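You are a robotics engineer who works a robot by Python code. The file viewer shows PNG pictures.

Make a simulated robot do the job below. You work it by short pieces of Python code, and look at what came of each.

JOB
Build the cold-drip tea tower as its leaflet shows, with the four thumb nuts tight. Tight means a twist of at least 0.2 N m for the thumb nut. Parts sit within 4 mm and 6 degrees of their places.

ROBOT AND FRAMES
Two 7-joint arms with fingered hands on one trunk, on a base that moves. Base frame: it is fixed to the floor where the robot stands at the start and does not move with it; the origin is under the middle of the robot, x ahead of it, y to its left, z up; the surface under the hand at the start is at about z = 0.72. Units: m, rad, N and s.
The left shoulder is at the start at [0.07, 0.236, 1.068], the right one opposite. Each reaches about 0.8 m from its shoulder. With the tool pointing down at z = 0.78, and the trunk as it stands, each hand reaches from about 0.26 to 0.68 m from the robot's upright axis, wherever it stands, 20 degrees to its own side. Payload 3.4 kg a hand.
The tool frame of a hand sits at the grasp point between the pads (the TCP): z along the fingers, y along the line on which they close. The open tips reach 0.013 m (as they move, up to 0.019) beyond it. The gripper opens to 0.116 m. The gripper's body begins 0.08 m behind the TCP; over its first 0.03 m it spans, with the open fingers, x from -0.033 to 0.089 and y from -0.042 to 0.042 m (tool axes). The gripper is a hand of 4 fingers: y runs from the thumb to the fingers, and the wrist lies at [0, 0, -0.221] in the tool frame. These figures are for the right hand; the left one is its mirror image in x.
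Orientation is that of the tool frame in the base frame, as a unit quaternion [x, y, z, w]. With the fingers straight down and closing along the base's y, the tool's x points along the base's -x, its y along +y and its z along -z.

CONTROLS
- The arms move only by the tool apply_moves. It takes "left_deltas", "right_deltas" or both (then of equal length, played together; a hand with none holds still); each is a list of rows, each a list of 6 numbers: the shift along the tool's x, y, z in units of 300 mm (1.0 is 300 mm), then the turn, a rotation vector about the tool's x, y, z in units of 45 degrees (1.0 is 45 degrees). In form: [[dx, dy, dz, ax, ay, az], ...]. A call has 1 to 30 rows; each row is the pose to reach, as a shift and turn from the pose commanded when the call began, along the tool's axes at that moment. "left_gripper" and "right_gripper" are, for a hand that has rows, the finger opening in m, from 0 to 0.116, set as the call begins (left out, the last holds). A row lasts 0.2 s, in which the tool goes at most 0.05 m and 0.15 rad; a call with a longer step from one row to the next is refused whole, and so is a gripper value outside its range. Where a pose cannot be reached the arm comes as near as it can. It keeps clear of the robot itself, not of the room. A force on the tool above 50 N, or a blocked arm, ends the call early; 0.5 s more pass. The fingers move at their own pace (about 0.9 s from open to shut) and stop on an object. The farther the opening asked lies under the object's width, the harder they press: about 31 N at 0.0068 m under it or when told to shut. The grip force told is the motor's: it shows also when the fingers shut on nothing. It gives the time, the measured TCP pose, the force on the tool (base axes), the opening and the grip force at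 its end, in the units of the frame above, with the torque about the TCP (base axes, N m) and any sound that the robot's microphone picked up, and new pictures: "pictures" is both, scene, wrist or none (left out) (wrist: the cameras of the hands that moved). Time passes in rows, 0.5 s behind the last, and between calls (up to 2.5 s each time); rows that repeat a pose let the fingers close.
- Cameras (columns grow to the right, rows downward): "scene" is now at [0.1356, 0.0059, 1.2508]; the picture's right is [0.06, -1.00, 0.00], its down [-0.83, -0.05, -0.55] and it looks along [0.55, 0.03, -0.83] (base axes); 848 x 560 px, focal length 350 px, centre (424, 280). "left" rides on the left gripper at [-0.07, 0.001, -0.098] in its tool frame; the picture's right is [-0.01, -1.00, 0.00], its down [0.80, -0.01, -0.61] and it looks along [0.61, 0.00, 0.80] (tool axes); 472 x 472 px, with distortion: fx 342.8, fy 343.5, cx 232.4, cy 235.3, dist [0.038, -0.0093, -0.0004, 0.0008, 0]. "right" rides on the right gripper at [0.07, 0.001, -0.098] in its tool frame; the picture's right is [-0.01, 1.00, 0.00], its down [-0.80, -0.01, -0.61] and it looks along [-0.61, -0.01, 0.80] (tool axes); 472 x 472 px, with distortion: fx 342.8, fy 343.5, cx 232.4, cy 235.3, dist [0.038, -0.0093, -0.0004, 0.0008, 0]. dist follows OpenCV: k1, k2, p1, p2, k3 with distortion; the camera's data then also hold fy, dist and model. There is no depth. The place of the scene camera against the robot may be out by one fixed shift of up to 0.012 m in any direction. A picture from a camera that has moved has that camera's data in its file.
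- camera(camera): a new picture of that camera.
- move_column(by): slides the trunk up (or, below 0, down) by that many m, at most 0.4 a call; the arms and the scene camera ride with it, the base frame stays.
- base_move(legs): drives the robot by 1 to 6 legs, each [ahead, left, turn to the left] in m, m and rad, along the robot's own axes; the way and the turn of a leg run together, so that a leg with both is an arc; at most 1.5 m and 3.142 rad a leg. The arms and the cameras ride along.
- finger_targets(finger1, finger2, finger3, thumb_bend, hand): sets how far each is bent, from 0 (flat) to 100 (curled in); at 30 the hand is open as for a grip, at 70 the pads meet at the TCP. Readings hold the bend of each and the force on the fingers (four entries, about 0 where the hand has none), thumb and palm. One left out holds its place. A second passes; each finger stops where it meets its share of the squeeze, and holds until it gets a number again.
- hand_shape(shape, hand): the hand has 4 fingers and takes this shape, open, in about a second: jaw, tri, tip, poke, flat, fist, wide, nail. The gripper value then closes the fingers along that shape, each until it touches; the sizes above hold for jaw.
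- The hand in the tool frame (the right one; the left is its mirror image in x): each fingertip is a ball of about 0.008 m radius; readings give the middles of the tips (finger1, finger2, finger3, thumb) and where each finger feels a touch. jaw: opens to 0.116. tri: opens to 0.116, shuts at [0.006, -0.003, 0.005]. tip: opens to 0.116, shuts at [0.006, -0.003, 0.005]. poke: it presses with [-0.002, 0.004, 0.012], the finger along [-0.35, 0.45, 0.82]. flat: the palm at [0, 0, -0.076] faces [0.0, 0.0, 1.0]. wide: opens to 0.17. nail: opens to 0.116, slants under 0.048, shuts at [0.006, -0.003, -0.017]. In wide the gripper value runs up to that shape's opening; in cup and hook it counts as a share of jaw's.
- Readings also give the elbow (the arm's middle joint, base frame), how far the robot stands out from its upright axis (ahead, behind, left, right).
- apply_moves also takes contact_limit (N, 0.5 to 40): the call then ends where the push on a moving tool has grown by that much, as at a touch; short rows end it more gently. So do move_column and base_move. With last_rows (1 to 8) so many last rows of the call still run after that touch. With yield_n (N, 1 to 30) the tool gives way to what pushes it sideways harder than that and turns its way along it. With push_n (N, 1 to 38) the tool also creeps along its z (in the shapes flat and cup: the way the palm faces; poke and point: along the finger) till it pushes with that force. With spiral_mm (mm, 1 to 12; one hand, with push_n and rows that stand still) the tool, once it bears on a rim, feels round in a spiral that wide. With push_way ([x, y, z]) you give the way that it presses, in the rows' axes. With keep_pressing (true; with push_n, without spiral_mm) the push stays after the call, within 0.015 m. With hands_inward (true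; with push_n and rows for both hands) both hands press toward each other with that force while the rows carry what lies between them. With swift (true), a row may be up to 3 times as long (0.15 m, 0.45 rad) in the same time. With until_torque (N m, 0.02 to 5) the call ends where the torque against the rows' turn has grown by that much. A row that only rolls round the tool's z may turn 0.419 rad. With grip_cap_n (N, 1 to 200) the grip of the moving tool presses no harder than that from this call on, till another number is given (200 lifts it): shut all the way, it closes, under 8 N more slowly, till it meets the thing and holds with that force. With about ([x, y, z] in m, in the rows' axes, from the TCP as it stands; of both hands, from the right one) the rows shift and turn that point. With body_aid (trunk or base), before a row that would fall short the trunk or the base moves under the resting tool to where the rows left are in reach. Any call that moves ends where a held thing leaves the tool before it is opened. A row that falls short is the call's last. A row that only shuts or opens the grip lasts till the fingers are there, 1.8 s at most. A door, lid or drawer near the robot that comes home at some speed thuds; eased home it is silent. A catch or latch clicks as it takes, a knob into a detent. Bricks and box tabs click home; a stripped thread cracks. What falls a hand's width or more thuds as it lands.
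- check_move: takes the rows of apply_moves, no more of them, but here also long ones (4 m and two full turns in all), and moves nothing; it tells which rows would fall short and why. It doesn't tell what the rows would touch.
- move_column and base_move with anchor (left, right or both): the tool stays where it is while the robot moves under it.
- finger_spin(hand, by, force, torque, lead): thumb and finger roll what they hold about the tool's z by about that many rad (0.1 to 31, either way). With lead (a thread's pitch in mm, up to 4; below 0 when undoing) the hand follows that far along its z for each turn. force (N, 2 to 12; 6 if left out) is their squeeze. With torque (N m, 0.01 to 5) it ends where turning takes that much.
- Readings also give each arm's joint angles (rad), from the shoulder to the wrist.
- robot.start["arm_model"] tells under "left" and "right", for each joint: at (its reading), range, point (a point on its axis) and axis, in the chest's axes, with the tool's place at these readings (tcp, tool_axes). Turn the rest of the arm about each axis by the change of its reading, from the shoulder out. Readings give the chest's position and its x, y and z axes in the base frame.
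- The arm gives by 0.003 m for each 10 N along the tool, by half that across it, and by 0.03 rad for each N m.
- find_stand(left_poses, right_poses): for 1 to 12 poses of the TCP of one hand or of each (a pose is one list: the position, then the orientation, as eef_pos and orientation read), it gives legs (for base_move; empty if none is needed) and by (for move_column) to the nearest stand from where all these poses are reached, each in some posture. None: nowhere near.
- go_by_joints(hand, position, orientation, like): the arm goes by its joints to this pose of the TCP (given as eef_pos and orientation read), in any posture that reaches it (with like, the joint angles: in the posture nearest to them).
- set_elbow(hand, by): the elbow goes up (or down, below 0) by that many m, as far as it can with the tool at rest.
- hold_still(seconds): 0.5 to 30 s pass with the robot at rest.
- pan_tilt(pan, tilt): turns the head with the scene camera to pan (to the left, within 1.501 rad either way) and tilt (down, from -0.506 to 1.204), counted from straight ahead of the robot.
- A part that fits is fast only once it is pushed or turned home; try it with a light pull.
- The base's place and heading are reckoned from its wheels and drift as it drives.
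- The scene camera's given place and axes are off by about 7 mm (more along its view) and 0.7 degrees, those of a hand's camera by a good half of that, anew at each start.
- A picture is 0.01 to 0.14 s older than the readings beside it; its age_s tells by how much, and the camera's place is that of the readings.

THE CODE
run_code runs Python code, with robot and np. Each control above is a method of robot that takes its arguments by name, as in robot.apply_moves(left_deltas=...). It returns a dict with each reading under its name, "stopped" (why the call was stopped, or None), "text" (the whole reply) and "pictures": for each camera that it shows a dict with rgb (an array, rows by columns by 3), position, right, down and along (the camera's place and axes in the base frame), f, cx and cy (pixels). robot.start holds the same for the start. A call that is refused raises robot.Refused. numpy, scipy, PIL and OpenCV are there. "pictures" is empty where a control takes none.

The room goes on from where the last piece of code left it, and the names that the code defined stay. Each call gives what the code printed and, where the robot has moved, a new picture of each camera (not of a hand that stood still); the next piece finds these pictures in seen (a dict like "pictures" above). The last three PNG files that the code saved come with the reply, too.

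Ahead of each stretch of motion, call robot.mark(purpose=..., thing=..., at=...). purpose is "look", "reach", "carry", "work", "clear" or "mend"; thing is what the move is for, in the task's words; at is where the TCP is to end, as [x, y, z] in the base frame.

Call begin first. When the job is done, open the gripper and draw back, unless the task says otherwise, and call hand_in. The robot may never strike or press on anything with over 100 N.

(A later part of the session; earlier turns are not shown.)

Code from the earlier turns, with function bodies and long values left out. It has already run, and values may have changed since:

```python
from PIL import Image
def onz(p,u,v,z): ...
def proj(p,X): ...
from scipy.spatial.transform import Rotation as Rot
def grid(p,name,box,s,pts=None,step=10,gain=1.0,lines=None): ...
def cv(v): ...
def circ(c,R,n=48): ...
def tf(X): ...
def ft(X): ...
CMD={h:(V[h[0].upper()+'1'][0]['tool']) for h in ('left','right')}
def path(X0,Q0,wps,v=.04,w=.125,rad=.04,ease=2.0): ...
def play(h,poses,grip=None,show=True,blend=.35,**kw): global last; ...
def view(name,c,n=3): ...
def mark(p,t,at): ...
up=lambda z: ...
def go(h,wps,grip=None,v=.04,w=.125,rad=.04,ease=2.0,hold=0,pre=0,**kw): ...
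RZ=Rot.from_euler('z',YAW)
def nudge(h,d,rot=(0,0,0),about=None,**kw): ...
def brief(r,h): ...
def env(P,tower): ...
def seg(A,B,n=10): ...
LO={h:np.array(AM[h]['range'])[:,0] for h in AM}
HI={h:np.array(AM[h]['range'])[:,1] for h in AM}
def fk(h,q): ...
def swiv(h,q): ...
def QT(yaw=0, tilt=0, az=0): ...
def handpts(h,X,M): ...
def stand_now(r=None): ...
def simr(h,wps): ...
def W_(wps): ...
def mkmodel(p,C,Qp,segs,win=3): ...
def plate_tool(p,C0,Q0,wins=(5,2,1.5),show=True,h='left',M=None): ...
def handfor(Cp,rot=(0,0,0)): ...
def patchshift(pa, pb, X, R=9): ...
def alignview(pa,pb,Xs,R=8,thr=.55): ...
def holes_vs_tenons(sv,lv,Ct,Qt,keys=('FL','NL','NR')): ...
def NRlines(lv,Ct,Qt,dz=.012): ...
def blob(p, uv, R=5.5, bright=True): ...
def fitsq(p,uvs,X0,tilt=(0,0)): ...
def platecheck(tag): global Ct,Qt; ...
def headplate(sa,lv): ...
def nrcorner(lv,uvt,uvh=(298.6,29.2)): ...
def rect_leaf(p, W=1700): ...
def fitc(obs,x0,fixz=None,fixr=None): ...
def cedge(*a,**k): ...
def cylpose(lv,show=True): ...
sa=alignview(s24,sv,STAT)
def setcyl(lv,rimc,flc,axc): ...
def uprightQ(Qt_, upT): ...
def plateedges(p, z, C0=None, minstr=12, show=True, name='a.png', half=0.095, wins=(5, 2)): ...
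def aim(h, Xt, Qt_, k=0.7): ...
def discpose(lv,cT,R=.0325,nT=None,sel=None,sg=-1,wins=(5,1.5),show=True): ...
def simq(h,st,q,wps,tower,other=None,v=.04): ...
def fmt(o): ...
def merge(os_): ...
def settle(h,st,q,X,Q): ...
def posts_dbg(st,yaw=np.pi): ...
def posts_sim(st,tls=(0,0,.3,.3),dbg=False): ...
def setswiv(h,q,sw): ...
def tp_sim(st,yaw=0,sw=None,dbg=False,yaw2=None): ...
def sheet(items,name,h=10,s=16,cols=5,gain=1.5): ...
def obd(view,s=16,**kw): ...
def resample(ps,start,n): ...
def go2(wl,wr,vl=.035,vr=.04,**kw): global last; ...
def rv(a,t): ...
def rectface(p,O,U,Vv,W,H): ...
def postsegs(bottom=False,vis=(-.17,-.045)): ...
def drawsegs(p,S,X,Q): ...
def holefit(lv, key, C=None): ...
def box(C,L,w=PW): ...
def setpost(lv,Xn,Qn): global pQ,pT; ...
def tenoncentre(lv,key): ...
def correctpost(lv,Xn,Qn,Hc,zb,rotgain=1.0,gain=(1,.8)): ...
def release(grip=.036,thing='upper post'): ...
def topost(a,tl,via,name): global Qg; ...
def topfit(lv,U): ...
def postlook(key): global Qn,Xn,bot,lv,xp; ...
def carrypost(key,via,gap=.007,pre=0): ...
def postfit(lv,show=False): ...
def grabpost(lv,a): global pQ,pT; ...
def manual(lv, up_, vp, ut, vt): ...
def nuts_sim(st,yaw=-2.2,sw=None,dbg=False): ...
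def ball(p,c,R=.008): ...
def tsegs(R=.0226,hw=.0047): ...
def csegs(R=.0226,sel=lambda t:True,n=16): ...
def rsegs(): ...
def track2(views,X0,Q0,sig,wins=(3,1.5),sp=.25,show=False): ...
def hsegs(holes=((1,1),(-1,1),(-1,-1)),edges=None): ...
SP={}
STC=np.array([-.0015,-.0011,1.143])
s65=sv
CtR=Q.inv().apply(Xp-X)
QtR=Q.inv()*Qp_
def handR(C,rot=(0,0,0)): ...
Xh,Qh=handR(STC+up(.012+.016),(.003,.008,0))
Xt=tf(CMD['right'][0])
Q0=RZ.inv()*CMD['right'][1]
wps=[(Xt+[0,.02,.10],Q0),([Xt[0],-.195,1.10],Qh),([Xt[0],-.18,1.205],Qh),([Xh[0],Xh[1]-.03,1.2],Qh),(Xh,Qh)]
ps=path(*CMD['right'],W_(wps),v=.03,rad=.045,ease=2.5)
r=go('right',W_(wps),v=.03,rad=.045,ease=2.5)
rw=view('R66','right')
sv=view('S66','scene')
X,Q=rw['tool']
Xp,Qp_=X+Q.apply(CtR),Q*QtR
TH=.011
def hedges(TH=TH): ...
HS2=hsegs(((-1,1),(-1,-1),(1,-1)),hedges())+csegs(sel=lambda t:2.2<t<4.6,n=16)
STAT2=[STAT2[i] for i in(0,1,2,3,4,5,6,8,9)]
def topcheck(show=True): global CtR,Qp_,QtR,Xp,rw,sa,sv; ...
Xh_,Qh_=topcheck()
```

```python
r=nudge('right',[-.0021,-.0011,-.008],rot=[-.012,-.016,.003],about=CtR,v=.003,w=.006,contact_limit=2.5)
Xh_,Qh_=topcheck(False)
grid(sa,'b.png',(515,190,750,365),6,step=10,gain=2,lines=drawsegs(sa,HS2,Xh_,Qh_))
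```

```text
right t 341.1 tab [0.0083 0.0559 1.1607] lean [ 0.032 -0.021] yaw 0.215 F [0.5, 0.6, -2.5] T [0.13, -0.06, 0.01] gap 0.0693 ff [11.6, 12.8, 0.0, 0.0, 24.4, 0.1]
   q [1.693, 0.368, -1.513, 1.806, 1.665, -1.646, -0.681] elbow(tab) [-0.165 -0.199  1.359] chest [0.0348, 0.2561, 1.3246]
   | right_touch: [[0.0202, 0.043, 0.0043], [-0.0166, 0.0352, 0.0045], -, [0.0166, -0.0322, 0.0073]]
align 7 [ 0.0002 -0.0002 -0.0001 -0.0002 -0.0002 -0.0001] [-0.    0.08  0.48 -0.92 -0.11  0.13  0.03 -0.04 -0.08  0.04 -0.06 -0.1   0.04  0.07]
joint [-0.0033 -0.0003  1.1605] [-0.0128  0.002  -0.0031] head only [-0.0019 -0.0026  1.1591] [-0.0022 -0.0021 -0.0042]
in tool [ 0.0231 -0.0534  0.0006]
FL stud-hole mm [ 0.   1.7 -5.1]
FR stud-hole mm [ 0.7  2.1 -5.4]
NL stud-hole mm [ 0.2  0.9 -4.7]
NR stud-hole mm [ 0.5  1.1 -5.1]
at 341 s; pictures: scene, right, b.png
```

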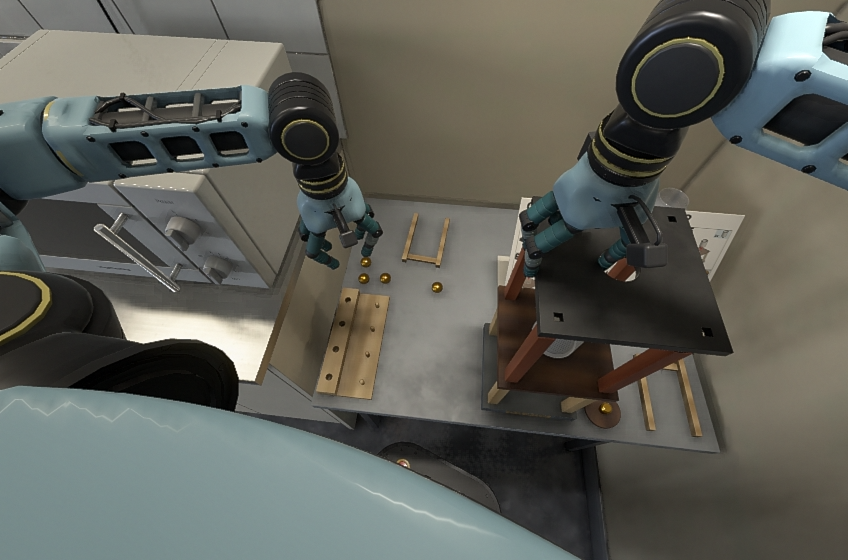

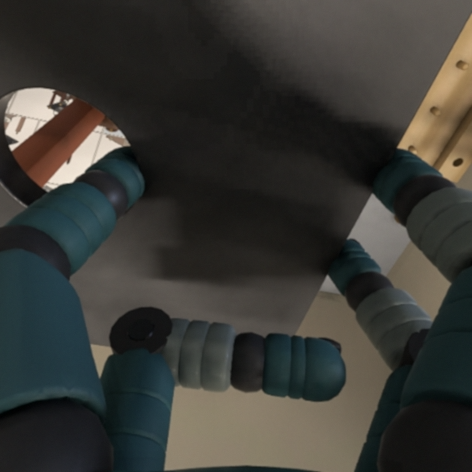

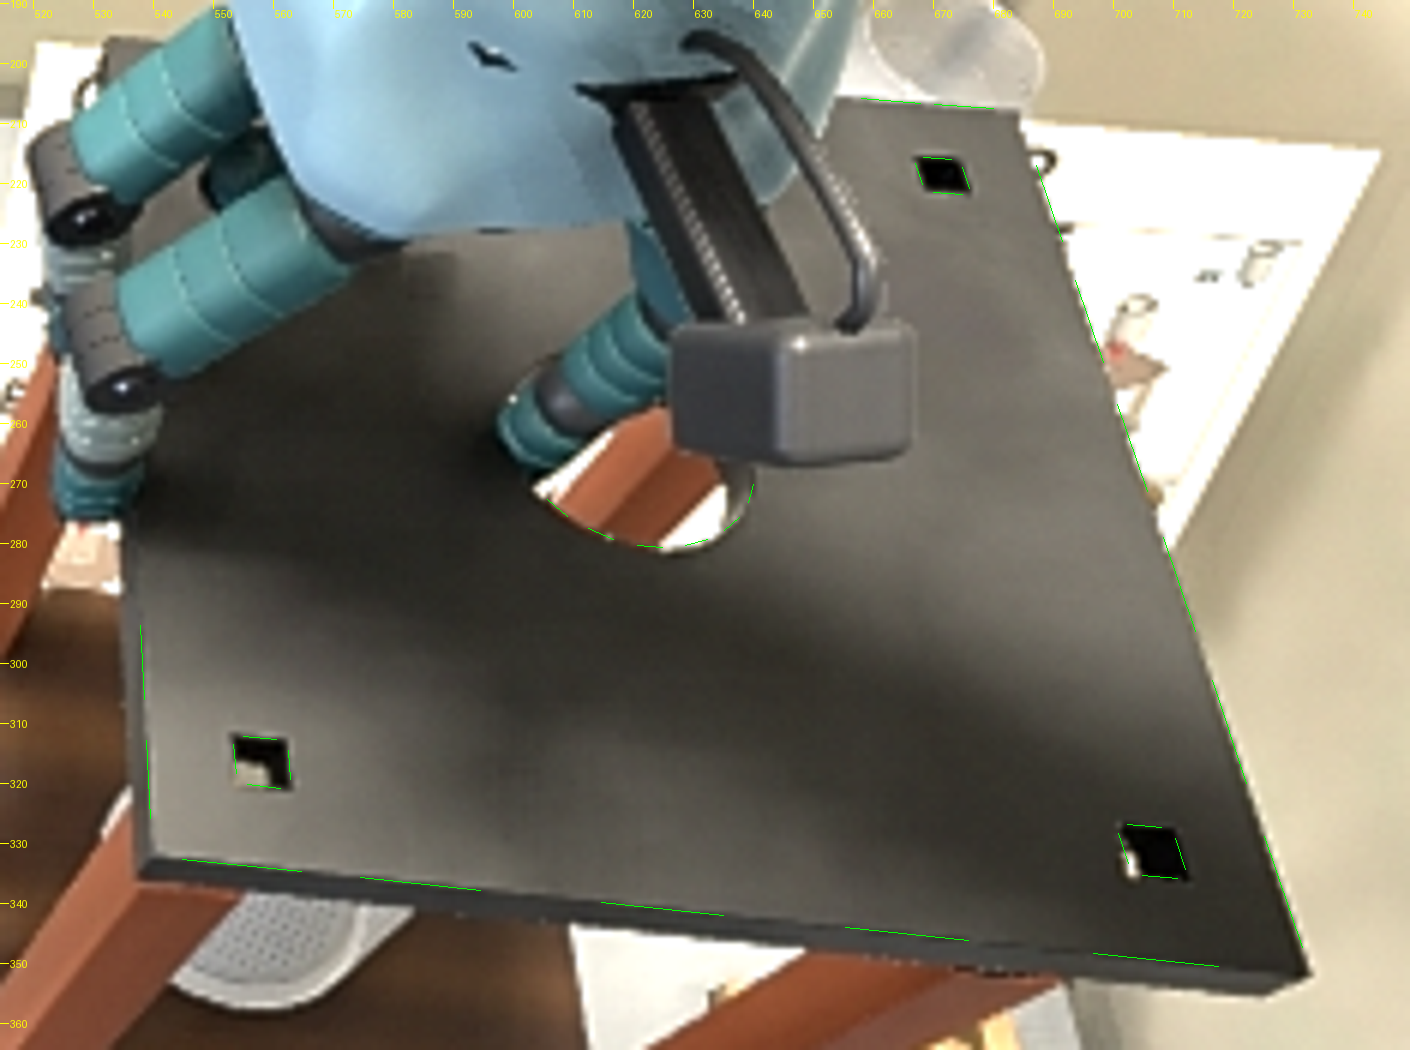

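```python
r=nudge('right',[.0005,.0009,-.004],rot=[0,0,.003],about=CtR,v=.002,w=.006,contact_limit=2.5)
Xh_,Qh_=topcheck(False)
def holesheet():
    M=Image.new('RGB',(1500,500))
    for i,k in enumerate(('NL','NR','FR')):
        u,v=proj(sa,onz(s65,*SP[k],1.143))[0]; x0,y0=int(u)-8,int(v)-15
        grid(sa,'/tmp/t.png',(x0,y0,x0+25,y0+25),20,step=5,gain=2.5,pts=[(u,v)]); M.paste(Image.open('/tmp/t.png'),(i*500,0))
    M.save('a.png')
holesheet()
```

```text
right t 342.1 tab [0.0084 0.0565 1.1565] lean [ 0.03  -0.021] yaw 0.219 F [-0.8, -0.2, -1.9] T [0.14, -0.07, -0.02] gap 0.0693 ff [11.7, 12.9, 0.0, 0.1, 24.4, 0.0]
   q [1.684, 0.367, -1.517, 1.806, 1.658, -1.639, -0.688] elbow(tab) [-0.161 -0.195  1.359] chest [0.0348, 0.2561, 1.3246]
   | right_touch: [[0.0197, 0.0428, 0.0045], [-0.0168, 0.0347, 0.0051], -, [0.0167, -0.0315, 0.0074]]
align 7 [ 0.0002 -0.0002 -0.0001 -0.0001 -0.0001 -0.0001] [ 0.    0.07  0.57 -1.07 -0.12  0.12  0.03 -0.04 -0.1   0.03 -0.07 -0.1   0.05  0.1 ]
joint [-0.0022 -0.0006  1.1557] [-0.0017  0.001   0.0054] head only [-0.0014 -0.0012  1.1554] [ 0.0028 -0.0004  0.0029]
in tool [ 0.0229 -0.0536  0.0011]
FL stud-hole mm [ 0.1 -0.3 -1.6]
FR stud-hole mm [-0.3  0.1 -1.2]
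NL stud-hole mm [ 0.3  0.  -1.6]
NR stud-hole mm [-0.5  0.2 -1.1]
at 342 s; pictures: scene, right, t.png, a.png
```

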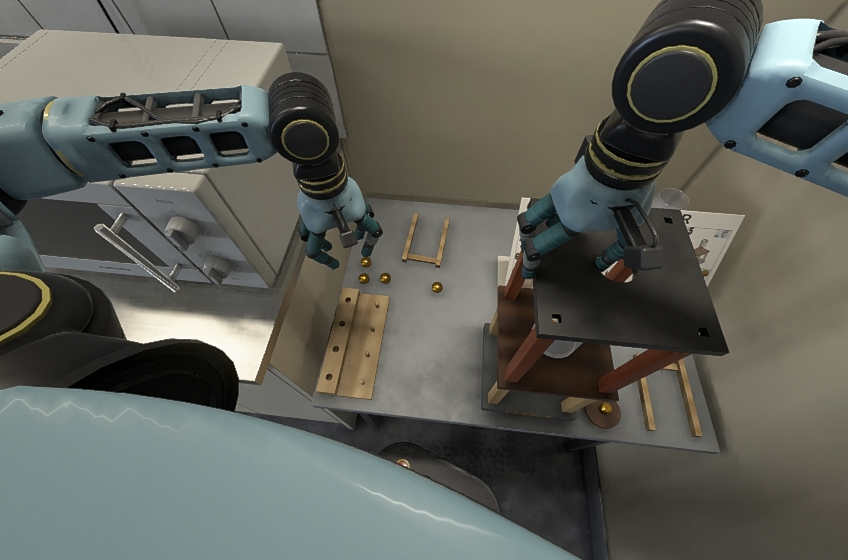

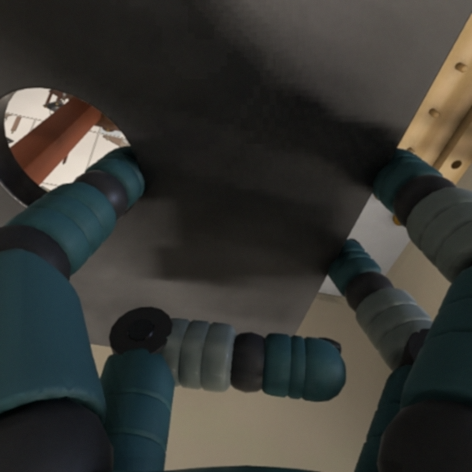

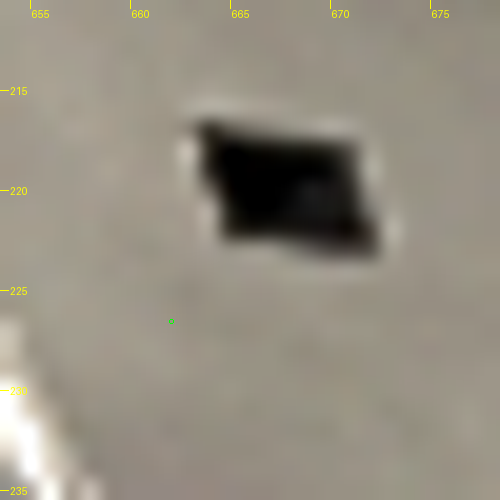

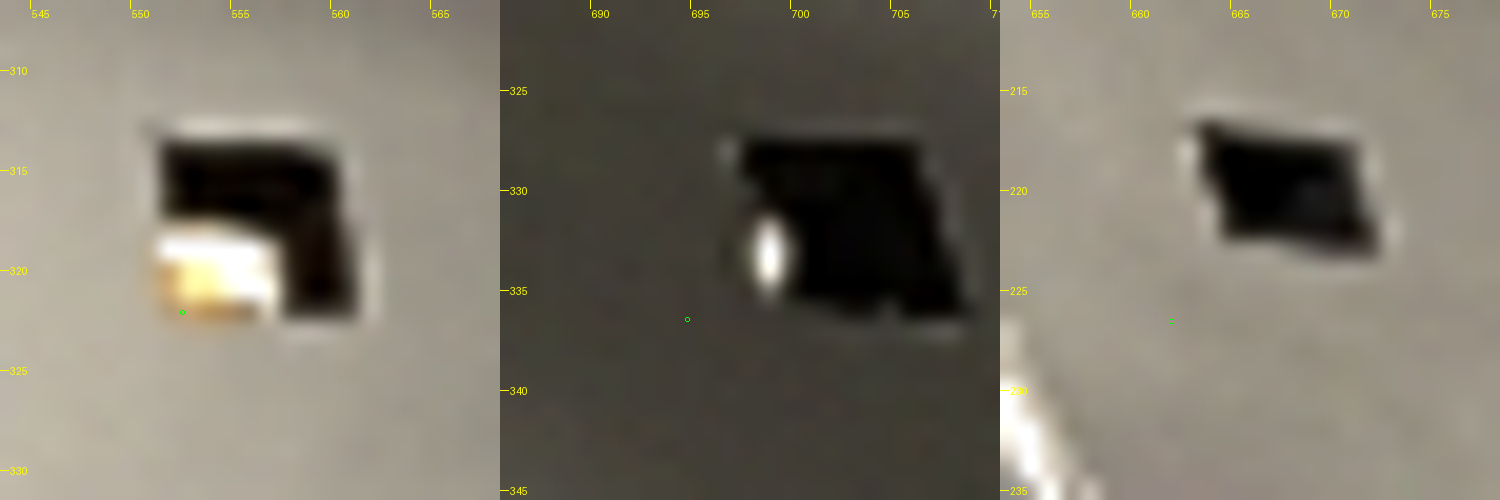

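```python
X,Q=CMD['right']
r=play('right',[(X+up(-z),Q) for z in np.arange(.001,.0101,.001)],blend=0,contact_limit=2.5)
Xh_,Qh_=topcheck(False); holesheet()
```

```text
right t 344.7 tab [0.0084 0.0581 1.1469] lean [ 0.031 -0.017] yaw 0.223 F [0.1, 0.2, -2.6] T [0.11, -0.04, -0.01] gap 0.0693 ff [11.6, 12.7, 0.1, 0.0, 24.4, 0.0]
   q [1.669, 0.368, -1.531, 1.812, 1.637, -1.623, -0.686] elbow(tab) [-0.164 -0.196  1.351] chest [0.0347, 0.2561, 1.3246]
   | right_touch: [[0.0201, 0.0434, 0.0041], [-0.016, 0.0354, 0.0048], -, [0.0175, -0.0319, 0.0082]]
align 7 [ 0.0002 -0.0001 -0.0001 -0.0001 -0.0001 -0.0002] [-0.    0.08  0.56 -1.09 -0.11  0.14  0.03 -0.04 -0.1   0.03 -0.07 -0.14  0.05  0.11]
joint [-0.0019  0.0006  1.1467] [-0.0039 -0.0004  0.0066] head only [-0.0009 -0.0016  1.1446] [ 0.0009 -0.0019  0.0041]
in tool [ 0.023  -0.0535  0.0009]
FL stud-hole mm [-0.4  0.1  9.2]
FR stud-hole mm [-1.   0.4  9.4]
NL stud-hole mm [-0.2  0.5  9.5]
NR stud-hole mm [-1.2  0.7  9.6]
at 345 s; pictures: scene, right, t.png, a.png
```

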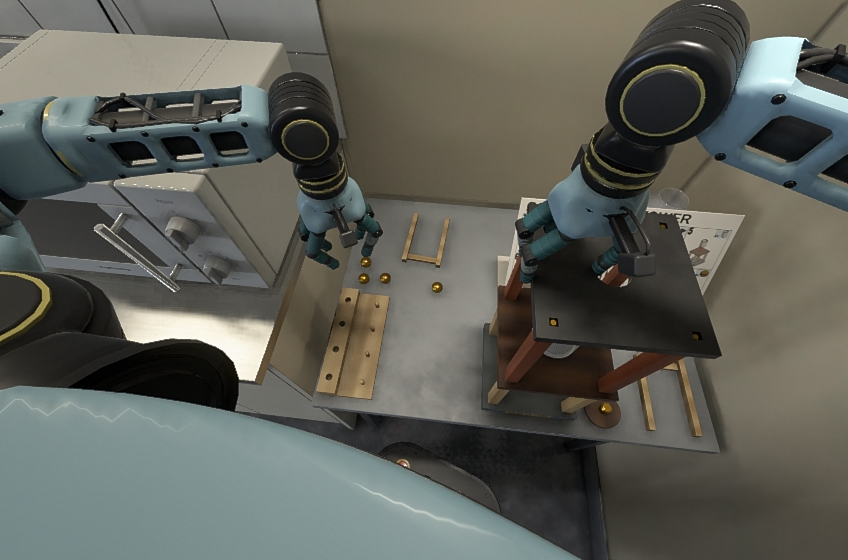

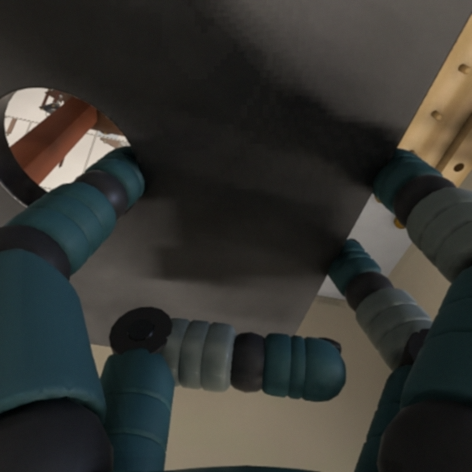

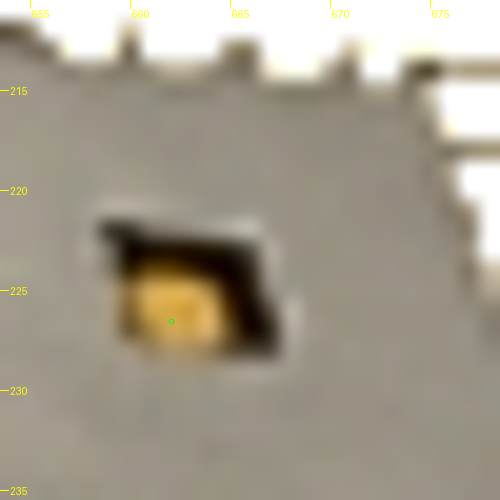

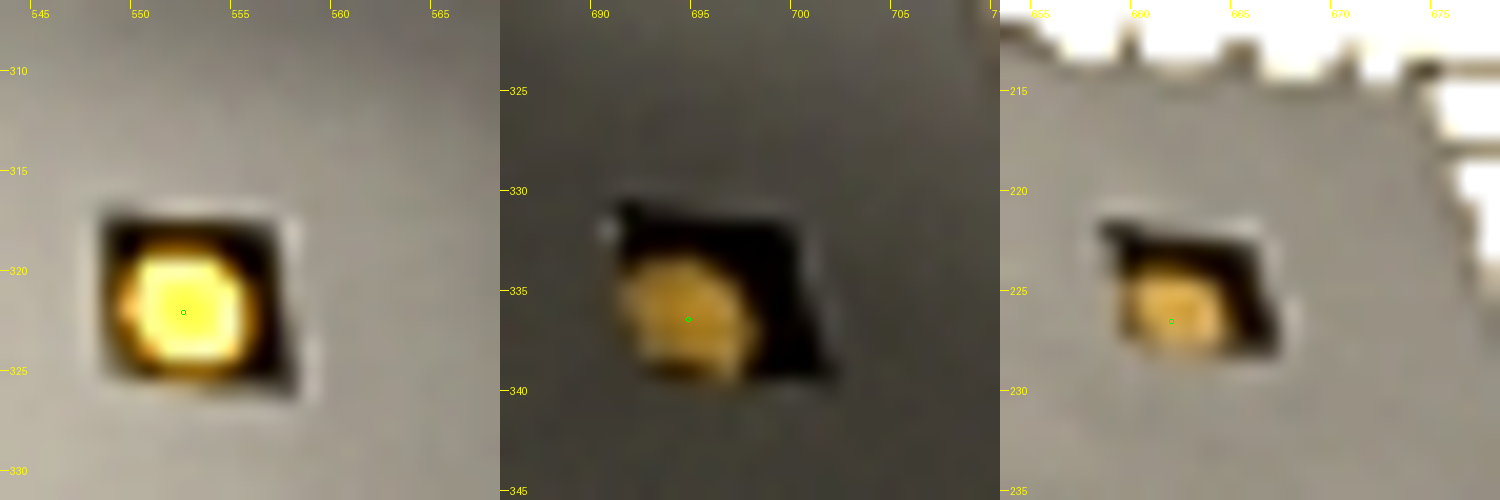

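```python
X,Q=CMD['right']; s=RZ.apply([-.0004,.0002,0]); Q2=Rot.from_euler('z',-.002)*Q
r=play('right',[(X+s+up(-z),Q2) for z in(.002,.004,.006,.008,.010,.012,.013,.014,.015,.016,.017,.018,.019,.020)],blend=0,contact_limit=4)
Xh_,Qh_=topcheck(False)
grid(sa,'b.png',(505,200,735,375),6,step=10,gain=2)
```

```text
right t 347.6 tab [0.0077 0.0592 1.1316] lean [ 0.028 -0.021] yaw 0.223 F [0.3, -0.2, -0.4] T [0.09, -0.02, -0.01] gap 0.0693 ff [11.5, 12.8, 0.1, 0.0, 24.5, 0.0]
   q [1.649, 0.365, -1.553, 1.815, 1.614, -1.6, -0.681] elbow(tab) [-0.164 -0.197  1.346] chest [0.0335, 0.2563, 1.3231]
   | right_touch: [[0.0193, 0.043, 0.0038], [-0.017, 0.0349, 0.0051], -, [0.0167, -0.0314, 0.0082]]
   | stopped in row 12 (right hand): the force on the tool changed by as much as was asked; the commanded pose now lies on the row's line, as far along as the tool got
align 7 [ 0.0005 -0.0001  0.     -0.0001 -0.0005 -0.    ] [-0.02  0.09  0.77 -1.38 -0.24  0.11  0.02 -0.03 -0.1   0.04  0.03 -0.05  0.03  0.02]
joint [-0.0027  0.0017  1.1318] [-0.0048  0.0021  0.0067] head only [-0.0005 -0.0008  1.1287] [-0.0058  0.0005  0.0044]
in tool [ 0.0229 -0.0536  0.0008]
FL stud-hole mm [-0.7 -0.7 25.8]
FR stud-hole mm [-1.3 -0.3 24.9]
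NL stud-hole mm [-0.5 -0.2 25.7]
NR stud-hole mm [-1.5 -0.  24.8]
at 348 s; pictures: scene, right, b.png
```

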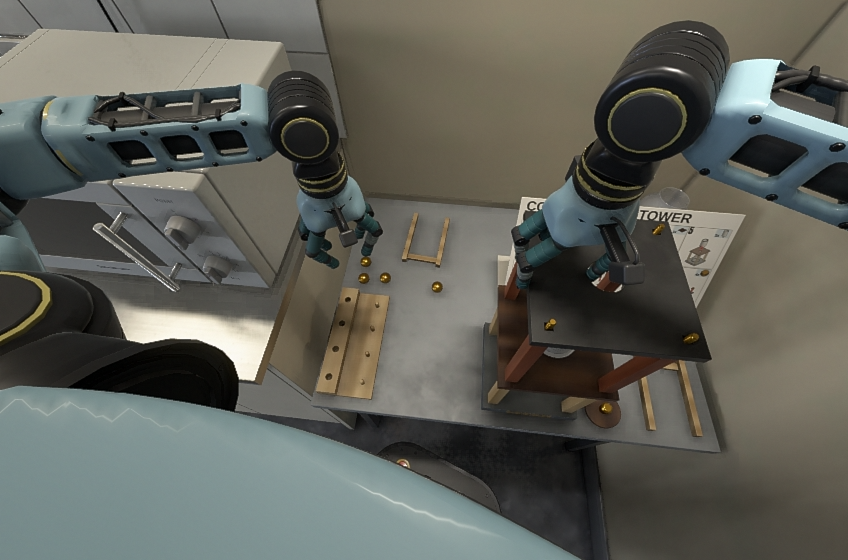

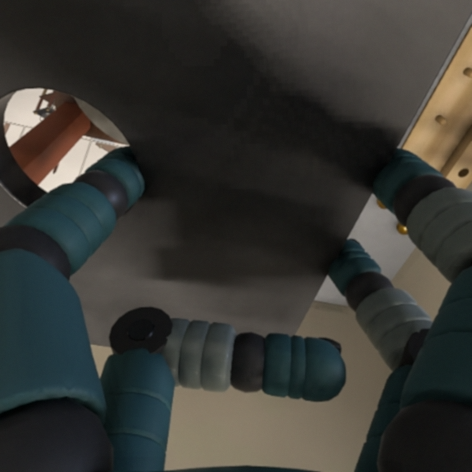

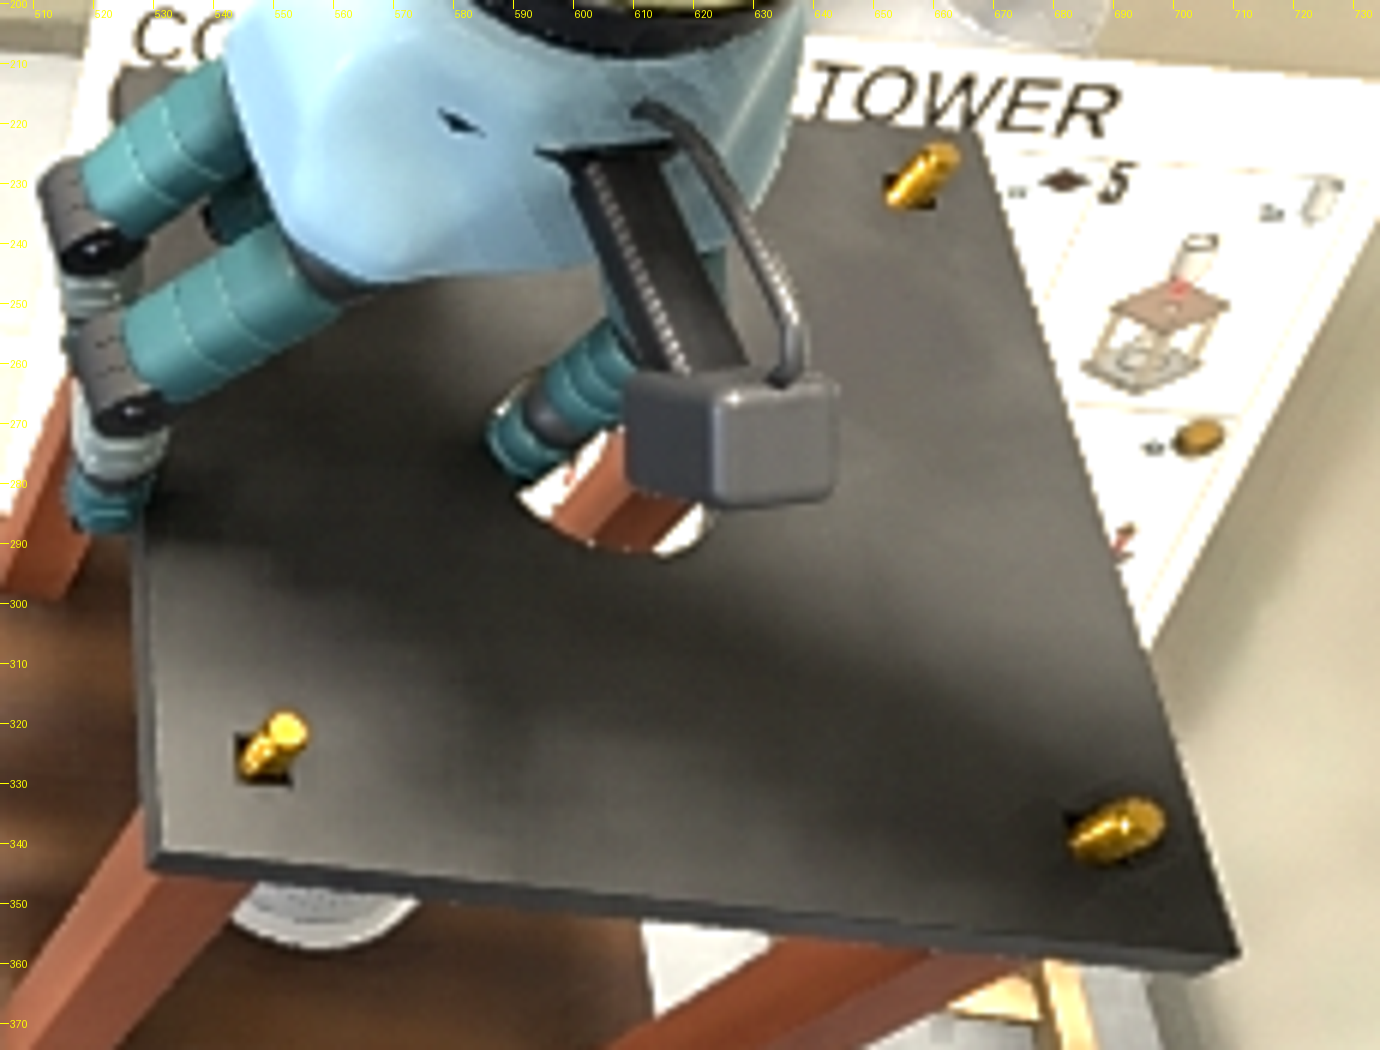

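```python
mark('clear','top plate',ft([.008,.058,1.2]))
last=robot.finger_targets(finger1=37,finger2=42,thumb_bend=36,hand='right'); brief(last,'right'); print(last['right_bend'],last['right_fingertips'])
Xh_,Qh_=topcheck(False)
```

```text
right t 349.0 tab [0.0078 0.0572 1.1323] lean [ 0.028 -0.023] yaw 0.213 F [-0.6, 0.1, 0.6] T [0.04, 0.02, 0.02] gap 0.0972 ff [0.0, 0.0, 0.0, 0.0, 0.1, 0.1]
   q [1.649, 0.365, -1.553, 1.817, 1.614, -1.602, -0.67] elbow(tab) [-0.164 -0.194  1.34 ] chest [0.0333, 0.2565, 1.3231]
[37.0, 42.0, 100.0, 36.0] [[0.019, 0.0559, 0.0035], [-0.0192, 0.0487, 0.0046], [-0.0195, 0.0203, -0.0409], [0.018, -0.0569, 0.0049]]
align 7 [ 0.0006 -0.0001  0.     -0.0002 -0.0006  0.0001] [-0.01  0.06  0.7  -1.33 -0.21  0.09  0.03 -0.01 -0.14  0.05  0.04 -0.07  0.01  0.03]
joint [-0.0028  0.0004  1.1331] [ 0.006   0.0129 -0.0015] head only [-0.001  -0.0019  1.1299] [ 0.0012 -0.0001  0.0042]
in tool [ 0.0222 -0.0545 -0.0004]
FL stud-hole mm [-0.2  0.4 24.1]
FR stud-hole mm [-0.8  0.8 24.2]
NL stud-hole mm [-0.   0.9 24.1]
NR stud-hole mm [-1.   1.1 24.2]
at 349 s; pictures: scene, right
```

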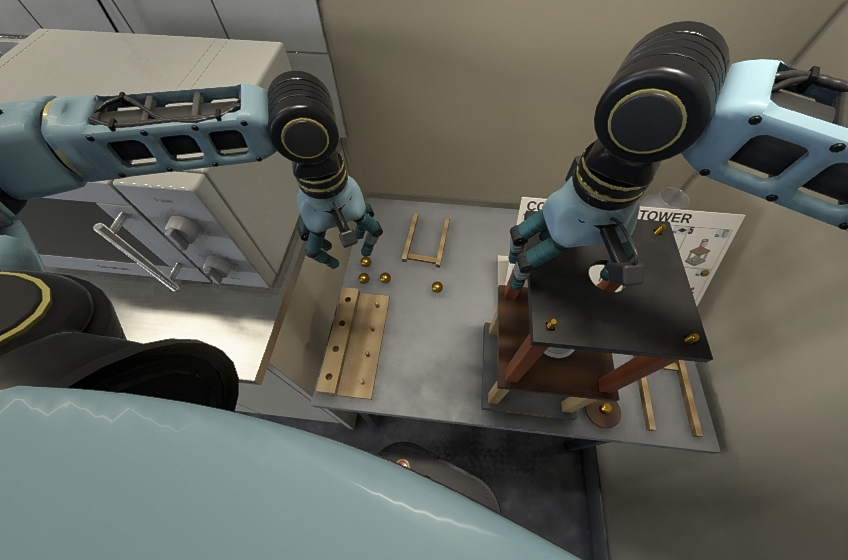

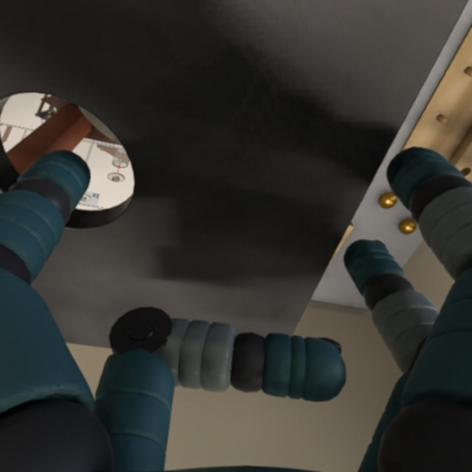

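```python
l26=cv('L26'); l29=cv('L29'); s26=cv('S26')
GC=np.array([.387,-.3085])
def sphere_sil(p,c,R): return ball(p,ft(c),R)
M=Image.new('RGB',(1600,1100))
def ov(p): return [proj(p,circ(ft([*GC,.8985]),.031)),sphere_sil(p,[*GC,.835],.057)]
grid(l29,'/tmp/t.png',(235,0,345,120),6,step=10,gain=1.9,lines=ov(l29)); M.paste(Image.open('/tmp/t.png'),(0,0))
grid(l26,'/tmp/t.png',(255,0,425,130),5,step=10,gain=1.5,lines=ov(l26)); M.paste(Image.open('/tmp/t.png'),(700,0))
s51=cv('S51'); grid(s51,'/tmp/t.png',(615,198,685,238),9,step=10,gain=1.5,lines=ov(s51)); M.paste(Image.open('/tmp/t.png'),(0,730))
r51=cv('R51'); grid(r51,'/tmp/t.png',(95,200,175,270),6,step=10,gain=2,lines=ov(r51)); M.paste(Image.open('/tmp/t.png'),(700,660))
M.save('a.png')
r1=cv('R1'); grid(r1,'b.png',(40,110,150,215),9,step=10,gain=2.1)
r57=cv('R57'); im=Image.fromarray(r57['rgb']).crop((355,190,425,245)).rotate(180).resize((840,660),Image.BICUBIC); Image.fromarray(np.clip(np.array(im)*1.6,0,255).astype(np.uint8)).save('c.png')
```

```text
at 349 s; pictures: a.png, b.png, c.png
```

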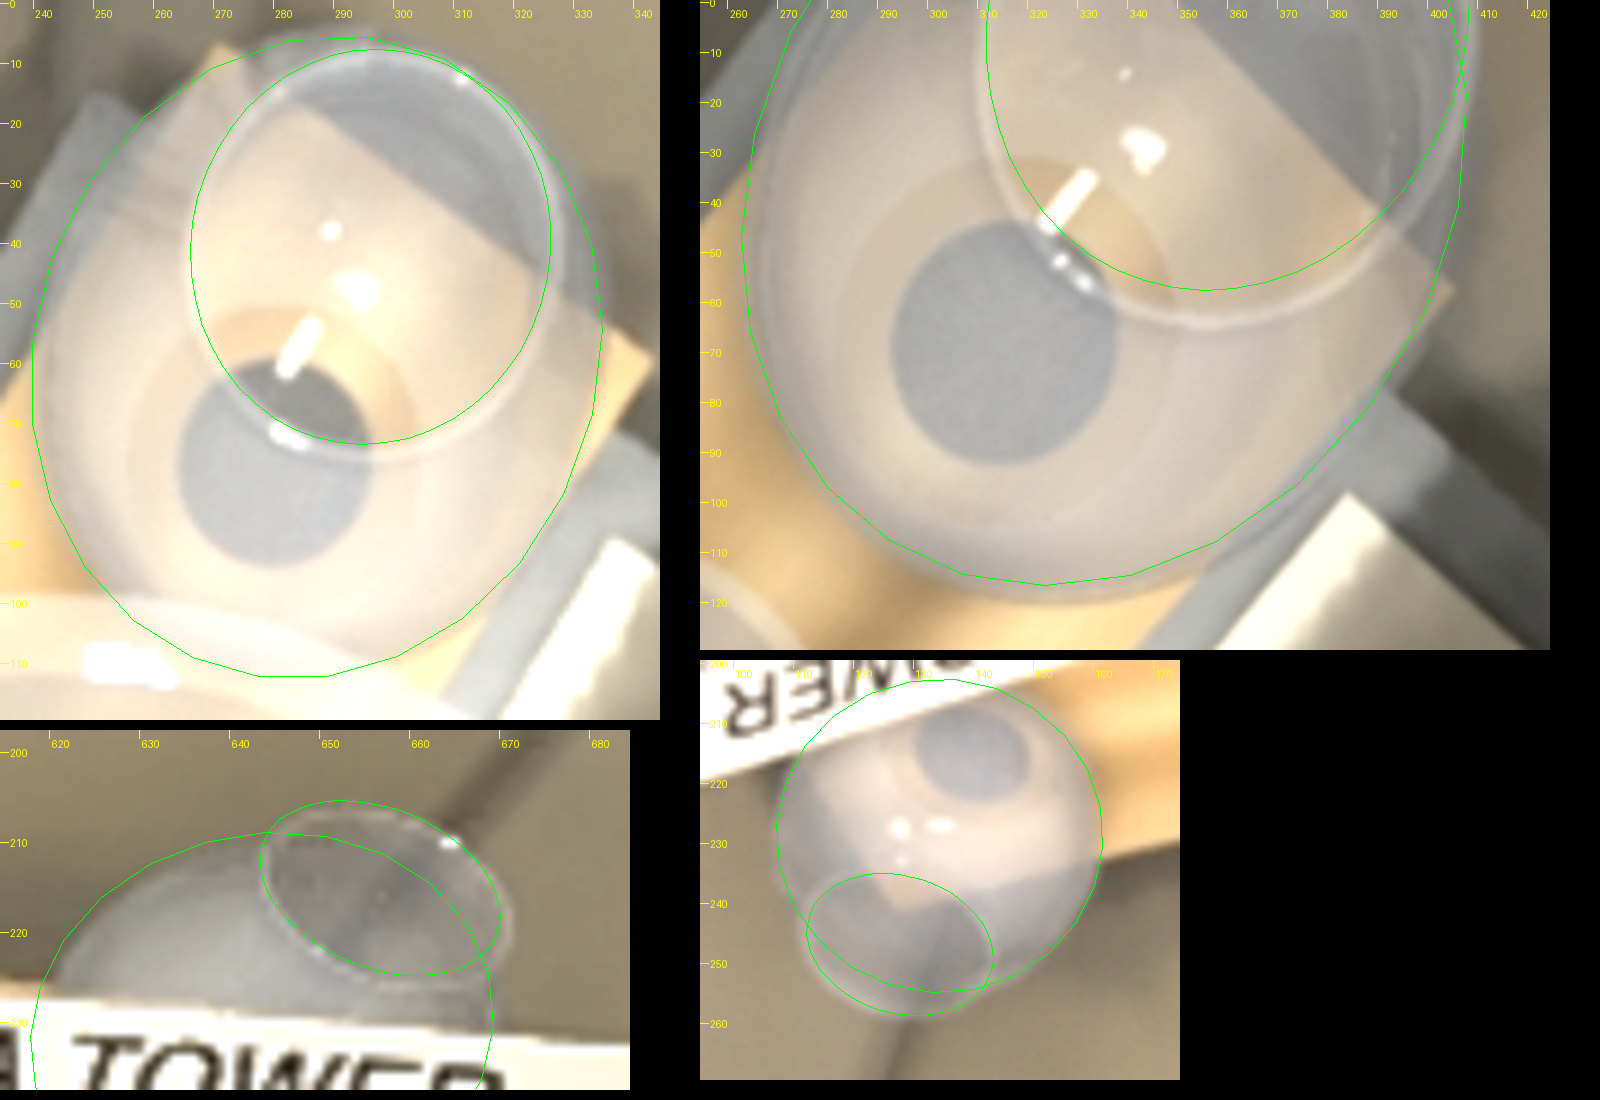

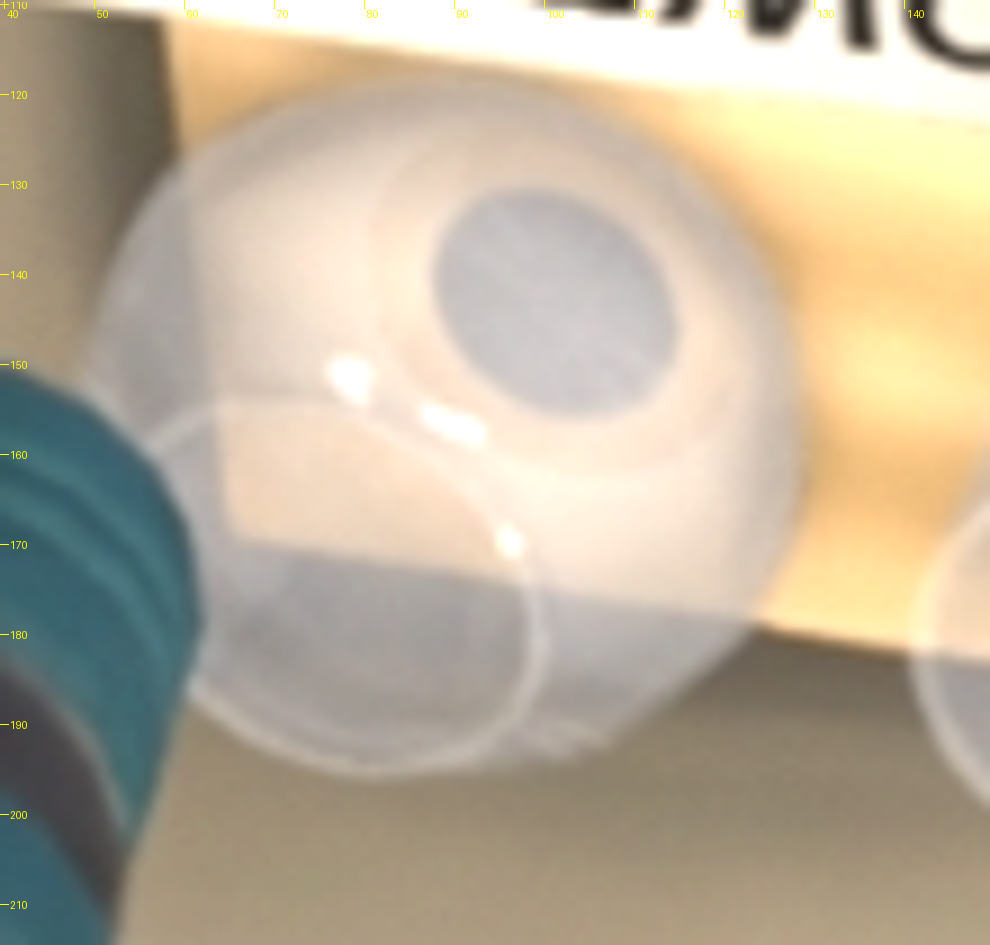

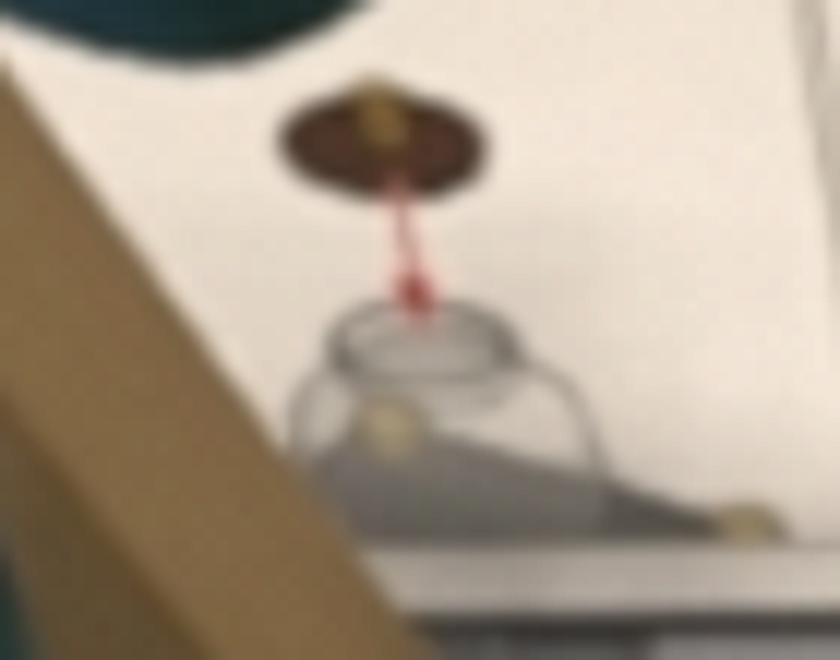

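```python
import inspect
TOWER={'h':1.143,'u':False}
stA=stand_now(); print(np.round(stA,3)); stB=(-.335,.03,-.15,1.25)
qR=np.array(last['right_joint angles']); qL=np.array(last['left_joint angles'])
def posed(h,st,q):
    R2=Rot.from_euler('z',st[2]).as_matrix(); o=np.array([st[0]+.003,st[1],st[3]]); off=np.array([.0037,0,0])
    x,m,pts,_=fk(h,q); return R2@(x+off)+o,Rot.from_matrix(R2@m),pts[[1,3,5]]@R2.T+o
def clr(h,st,q,tower=TOWER):
    X,Q,(S,E,W)=posed(h,st,q); hp,hr=handpts(h,X,Q.as_matrix())
    P=np.vstack([seg(S,E),seg(E,W),hp,X]); R_=np.concatenate([np.full(10,.07),[.07,.065,.055,.05,.045,.045,.045,.045,.045,.045],hr,[.04]])
    return {k:float((d-R_).min()) for k,d in env(P,tower).items()}
def drive(h,q,s0,s1):
    os_=[clr(h,tuple(np.array(s0)+t*(np.array(s1)-np.array(s0))),q) for t in np.linspace(0,1,6)]
    return {k:round(min(o[k] for o in os_),3) for k in os_[0] if min(o[k] for o in os_)<.08}
X0,Q0,SEW=posed('right',stA,qR); print(X0,SEW, np.linalg.norm(SEW[1]-SEW[0]),np.linalg.norm(SEW[2]-SEW[1]))
for P,Qp in (((.09,-.2,1.15),QT(-.2,.6,-.3)),((.13,-.21,1.13),QT(-.2,.5,-.3)),((.17,-.22,1.13),QT(-.2,.5,-.3)),((.19,-.22,1.13),QT(-.2,.4,-.3)),((.12,-.22,1.13),QT(-.2,.9,-.3))):
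    q,o=simq('right',stA,qR,[(X0+up(.06),Q0),([.05,-.12,1.2],None),(P,Qp)],{'h':1.13,'u':False})
    print(P,fmt(o),'sw %.2f'%swiv('right',q),q.round(2))
    for sw in (None,-.6,-1.,-1.3,.8,1.2):
        q2=q if sw is None else setswiv('right',q,sw); X,Q,SEW=posed('right',stB,q2)
        print('   sw %.2f'%swiv('right',q2),'X',X.round(2),'E',SEW[1].round(2),'W',SEW[2].round(2),'jl %.2f'%np.minimum(q2-LO['right'],HI['right']-q2).min(),drive('right',q2,stA,stB))
```

```text
[-0.376  0.205 -0.34   1.323]
[0.0078 0.0576 1.1349] [[-0.3891 -0.0408  1.3232]
 [-0.163  -0.196   1.3452]
 [-0.0036  0.0636  1.3561]] 0.275070125728869 0.30480176679940996
(0.09, -0.2, 1.15) err 0.000 jl 0.27 wallR 0.031 sw -0.01 [ 1.57  1.02 -1.55  1.93  1.1  -1.22 -0.72]
   sw -0.01 X [ 0.2  -0.28  1.08] E [-0.17 -0.45  1.25] W [ 0.07 -0.27  1.26] jl 0.58 {'wallR': -0.122, 'leaflet': 0.073, 'tower': 0.065}
   sw -0.60 X [ 0.2  -0.28  1.08] E [-0.16 -0.42  1.13] W [ 0.07 -0.27  1.26] jl 0.41 {'wallR': -0.084, 'leaflet': 0.073, 'tower': 0.065}
   sw -1.00 X [ 0.2  -0.28  1.08] E [-0.15 -0.36  1.07] W [ 0.07 -0.27  1.26] jl 0.23 {'wallR': -0.022, 'leaflet': 0.073, 'tower': 0.065}
   sw -1.30 X [ 0.2  -0.28  1.08] E [-0.14 -0.3   1.04] W [ 0.07 -0.27  1.26] jl 0.14 {'wallR': 0.037, 'leaflet': 0.073, 'tower': 0.059}
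   sw 0.68 X [ 0.2  -0.28  1.08] E [-0.16 -0.41  1.39] W [ 0.07 -0.27  1.26] jl 0.00 {'wallR': -0.073, 'leaflet': 0.073, 'tower': 0.065}
   sw 0.68 X [ 0.2  -0.28  1.08] E [-0.16 -0.41  1.39] W [ 0.07 -0.27  1.26] jl 0.00 {'wallR': -0.073, 'leaflet': 0.073, 'tower': 0.065}
(0.13, -0.21, 1.13) err 0.000 jl 0.27  sw -0.01 [ 1.56  0.85 -1.55  1.64  1.21 -1.22 -0.86]
   sw -0.01 X [ 0.24 -0.28  1.06] E [-0.13 -0.43  1.25] W [ 0.13 -0.27  1.25] jl 0.78 {'wallR': -0.096, 'leaflet': 0.036, 'tower': 0.074}
   sw -0.60 X [ 0.24 -0.28  1.06] E [-0.12 -0.4   1.14] W [ 0.13 -0.27  1.25] jl 0.44 {'wallR': -0.063, 'leaflet': 0.036, 'tower': 0.074}
   sw -1.00 X [ 0.24 -0.28  1.06] E [-0.12 -0.34  1.09] W [ 0.13 -0.27  1.25] jl 0.27 {'wallR': -0.009, 'leaflet': 0.036, 'tower': 0.074}
   sw -1.30 X [ 0.24 -0.28  1.06] E [-0.11 -0.29  1.07] W [ 0.13 -0.27  1.25] jl 0.19 {'wallR': 0.043, 'leaflet': 0.036, 'tower': 0.044}
   sw 0.80 X [ 0.24 -0.28  1.06] E [-0.12 -0.37  1.39] W [ 0.13 -0.27  1.25] jl 0.00 {'wallR': -0.039, 'leaflet': 0.036, 'tower': 0.074}
   sw 0.80 X [ 0.24 -0.28  1.06] E [-0.12 -0.37  1.39] W [ 0.13 -0.27  1.25] jl 0.00 {'wallR': -0.039, 'leaflet': 0.036, 'tower': 0.074}
(0.17, -0.22, 1.13) err 0.000 jl 0.27  sw -0.02 [ 1.55  0.72 -1.55  1.41  1.24 -1.19 -0.96]
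   sw -0.02 X [ 0.28 -0.28  1.06] E [-0.1  -0.4   1.25] W [ 0.17 -0.27  1.25] jl 0.82 {'wallR': -0.071, 'leaflet': 0.034}
   sw -0.60 X [ 0.28 -0.28  1.06] E [-0.1  -0.38  1.16] W [ 0.17 -0.27  1.25] jl 0.51 {'wallR': -0.043, 'leaflet': 0.034}
   sw -1.00 X [ 0.28 -0.28  1.06] E [-0.09 -0.33  1.11] W [ 0.17 -0.27  1.25] jl 0.36 {'wallR': 0.004, 'leaflet': 0.034, 'tower': 0.074}
   sw -1.30 X [ 0.28 -0.28  1.06] E [-0.09 -0.28  1.09] W [ 0.17 -0.27  1.25] jl 0.29 {'wallR': 0.048, 'leaflet': 0.034, 'tower': 0.034}
   sw 0.80 X [ 0.28 -0.28  1.06] E [-0.1  -0.35  1.37] W [ 0.17 -0.27  1.25] jl 0.06 {'wallR': -0.022, 'leaflet': 0.034}
   sw 0.86 X [ 0.28 -0.28  1.06] E [-0.1  -0.35  1.38] W [ 0.17 -0.27  1.25] jl 0.00 {'wallR': -0.014, 'leaflet': 0.034}
(0.19, -0.22, 1.13) err 0.000 jl 0.27  sw -0.03 [ 1.57  0.56 -1.54  1.14  1.35 -1.26 -1.1 ]
   sw -0.03 X [ 0.3  -0.28  1.06] E [-0.08 -0.37  1.25] W [ 0.21 -0.27  1.26] jl 0.75 {'wallR': -0.039, 'leaflet': 0.041}
   sw -0.60 X [ 0.3  -0.28  1.06] E [-0.07 -0.35  1.18] W [ 0.21 -0.27  1.26] jl 0.48 {'wallR': -0.016, 'leaflet': 0.041}
   sw -1.00 X [ 0.3  -0.28  1.06] E [-0.07 -0.31  1.14] W [ 0.21 -0.27  1.26] jl 0.35 {'wallR': 0.021, 'leaflet': 0.041, 'tower': 0.068}
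   sw -1.30 X [ 0.3  -0.28  1.06] E [-0.06 -0.28  1.13] W [ 0.21 -0.27  1.26] jl 0.29 {'wallR': 0.057, 'leaflet': 0.041, 'tower': 0.033}
   sw 0.80 X [ 0.3  -0.28  1.06] E [-0.07 -0.33  1.35] W [ 0.21 -0.27  1.26] jl 0.12 {'wallR': 0.001, 'leaflet': 0.041}
   sw 0.92 X [ 0.3  -0.28  1.06] E [-0.07 -0.32  1.36] W [ 0.21 -0.27  1.26] jl 0.00 {'wallR': 0.013, 'leaflet': 0.041}
(0.12, -0.22, 1.13) err 0.000 jl 0.27 wallR 0.027 sw 0.01 [ 1.43  1.07 -1.59  1.97  0.64 -0.97 -0.5 ]
   sw 0.01 X [ 0.23 -0.29  1.06] E [-0.18 -0.46  1.23] W [ 0.06 -0.27  1.19] jl 0.54 {'wallR': -0.128, 'leaflet': 0.039, 'tower': 0.059}
   sw -0.60 X [ 0.23 -0.29  1.06] E [-0.19 -0.42  1.1 ] W [ 0.06 -0.27  1.19] jl 0.54 {'wallR': -0.086, 'leaflet': 0.039, 'tower': 0.059}
   sw -1.00 X [ 0.23 -0.29  1.06] E [-0.19 -0.36  1.04] W [ 0.06 -0.27  1.19] jl 0.54 {'wallR': -0.022, 'leaflet': 0.039, 'tower': 0.059}
   sw -1.30 X [ 0.23 -0.29  1.06] E [-0.19 -0.29  1.01] W [ 0.06 -0.27  1.19] jl 0.54 {'wallR': 0.039, 'leaflet': 0.039, 'tower': 0.052}
   sw 0.63 X [ 0.23 -0.29  1.06] E [-0.16 -0.42  1.36] W [ 0.06 -0.27  1.19] jl 0.00 {'wallR': -0.089, 'leaflet': 0.039, 'tower': 0.059}
   sw 0.63 X [ 0.23 -0.29  1.06] E [-0.16 -0.42  1.36] W [ 0.06 -0.27  1.19] jl 0.00 {'wallR': -0.089, 'leaflet': 0.039, 'tower': 0.059}
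at 349 s; pictures: none, as the robot has not moved
```

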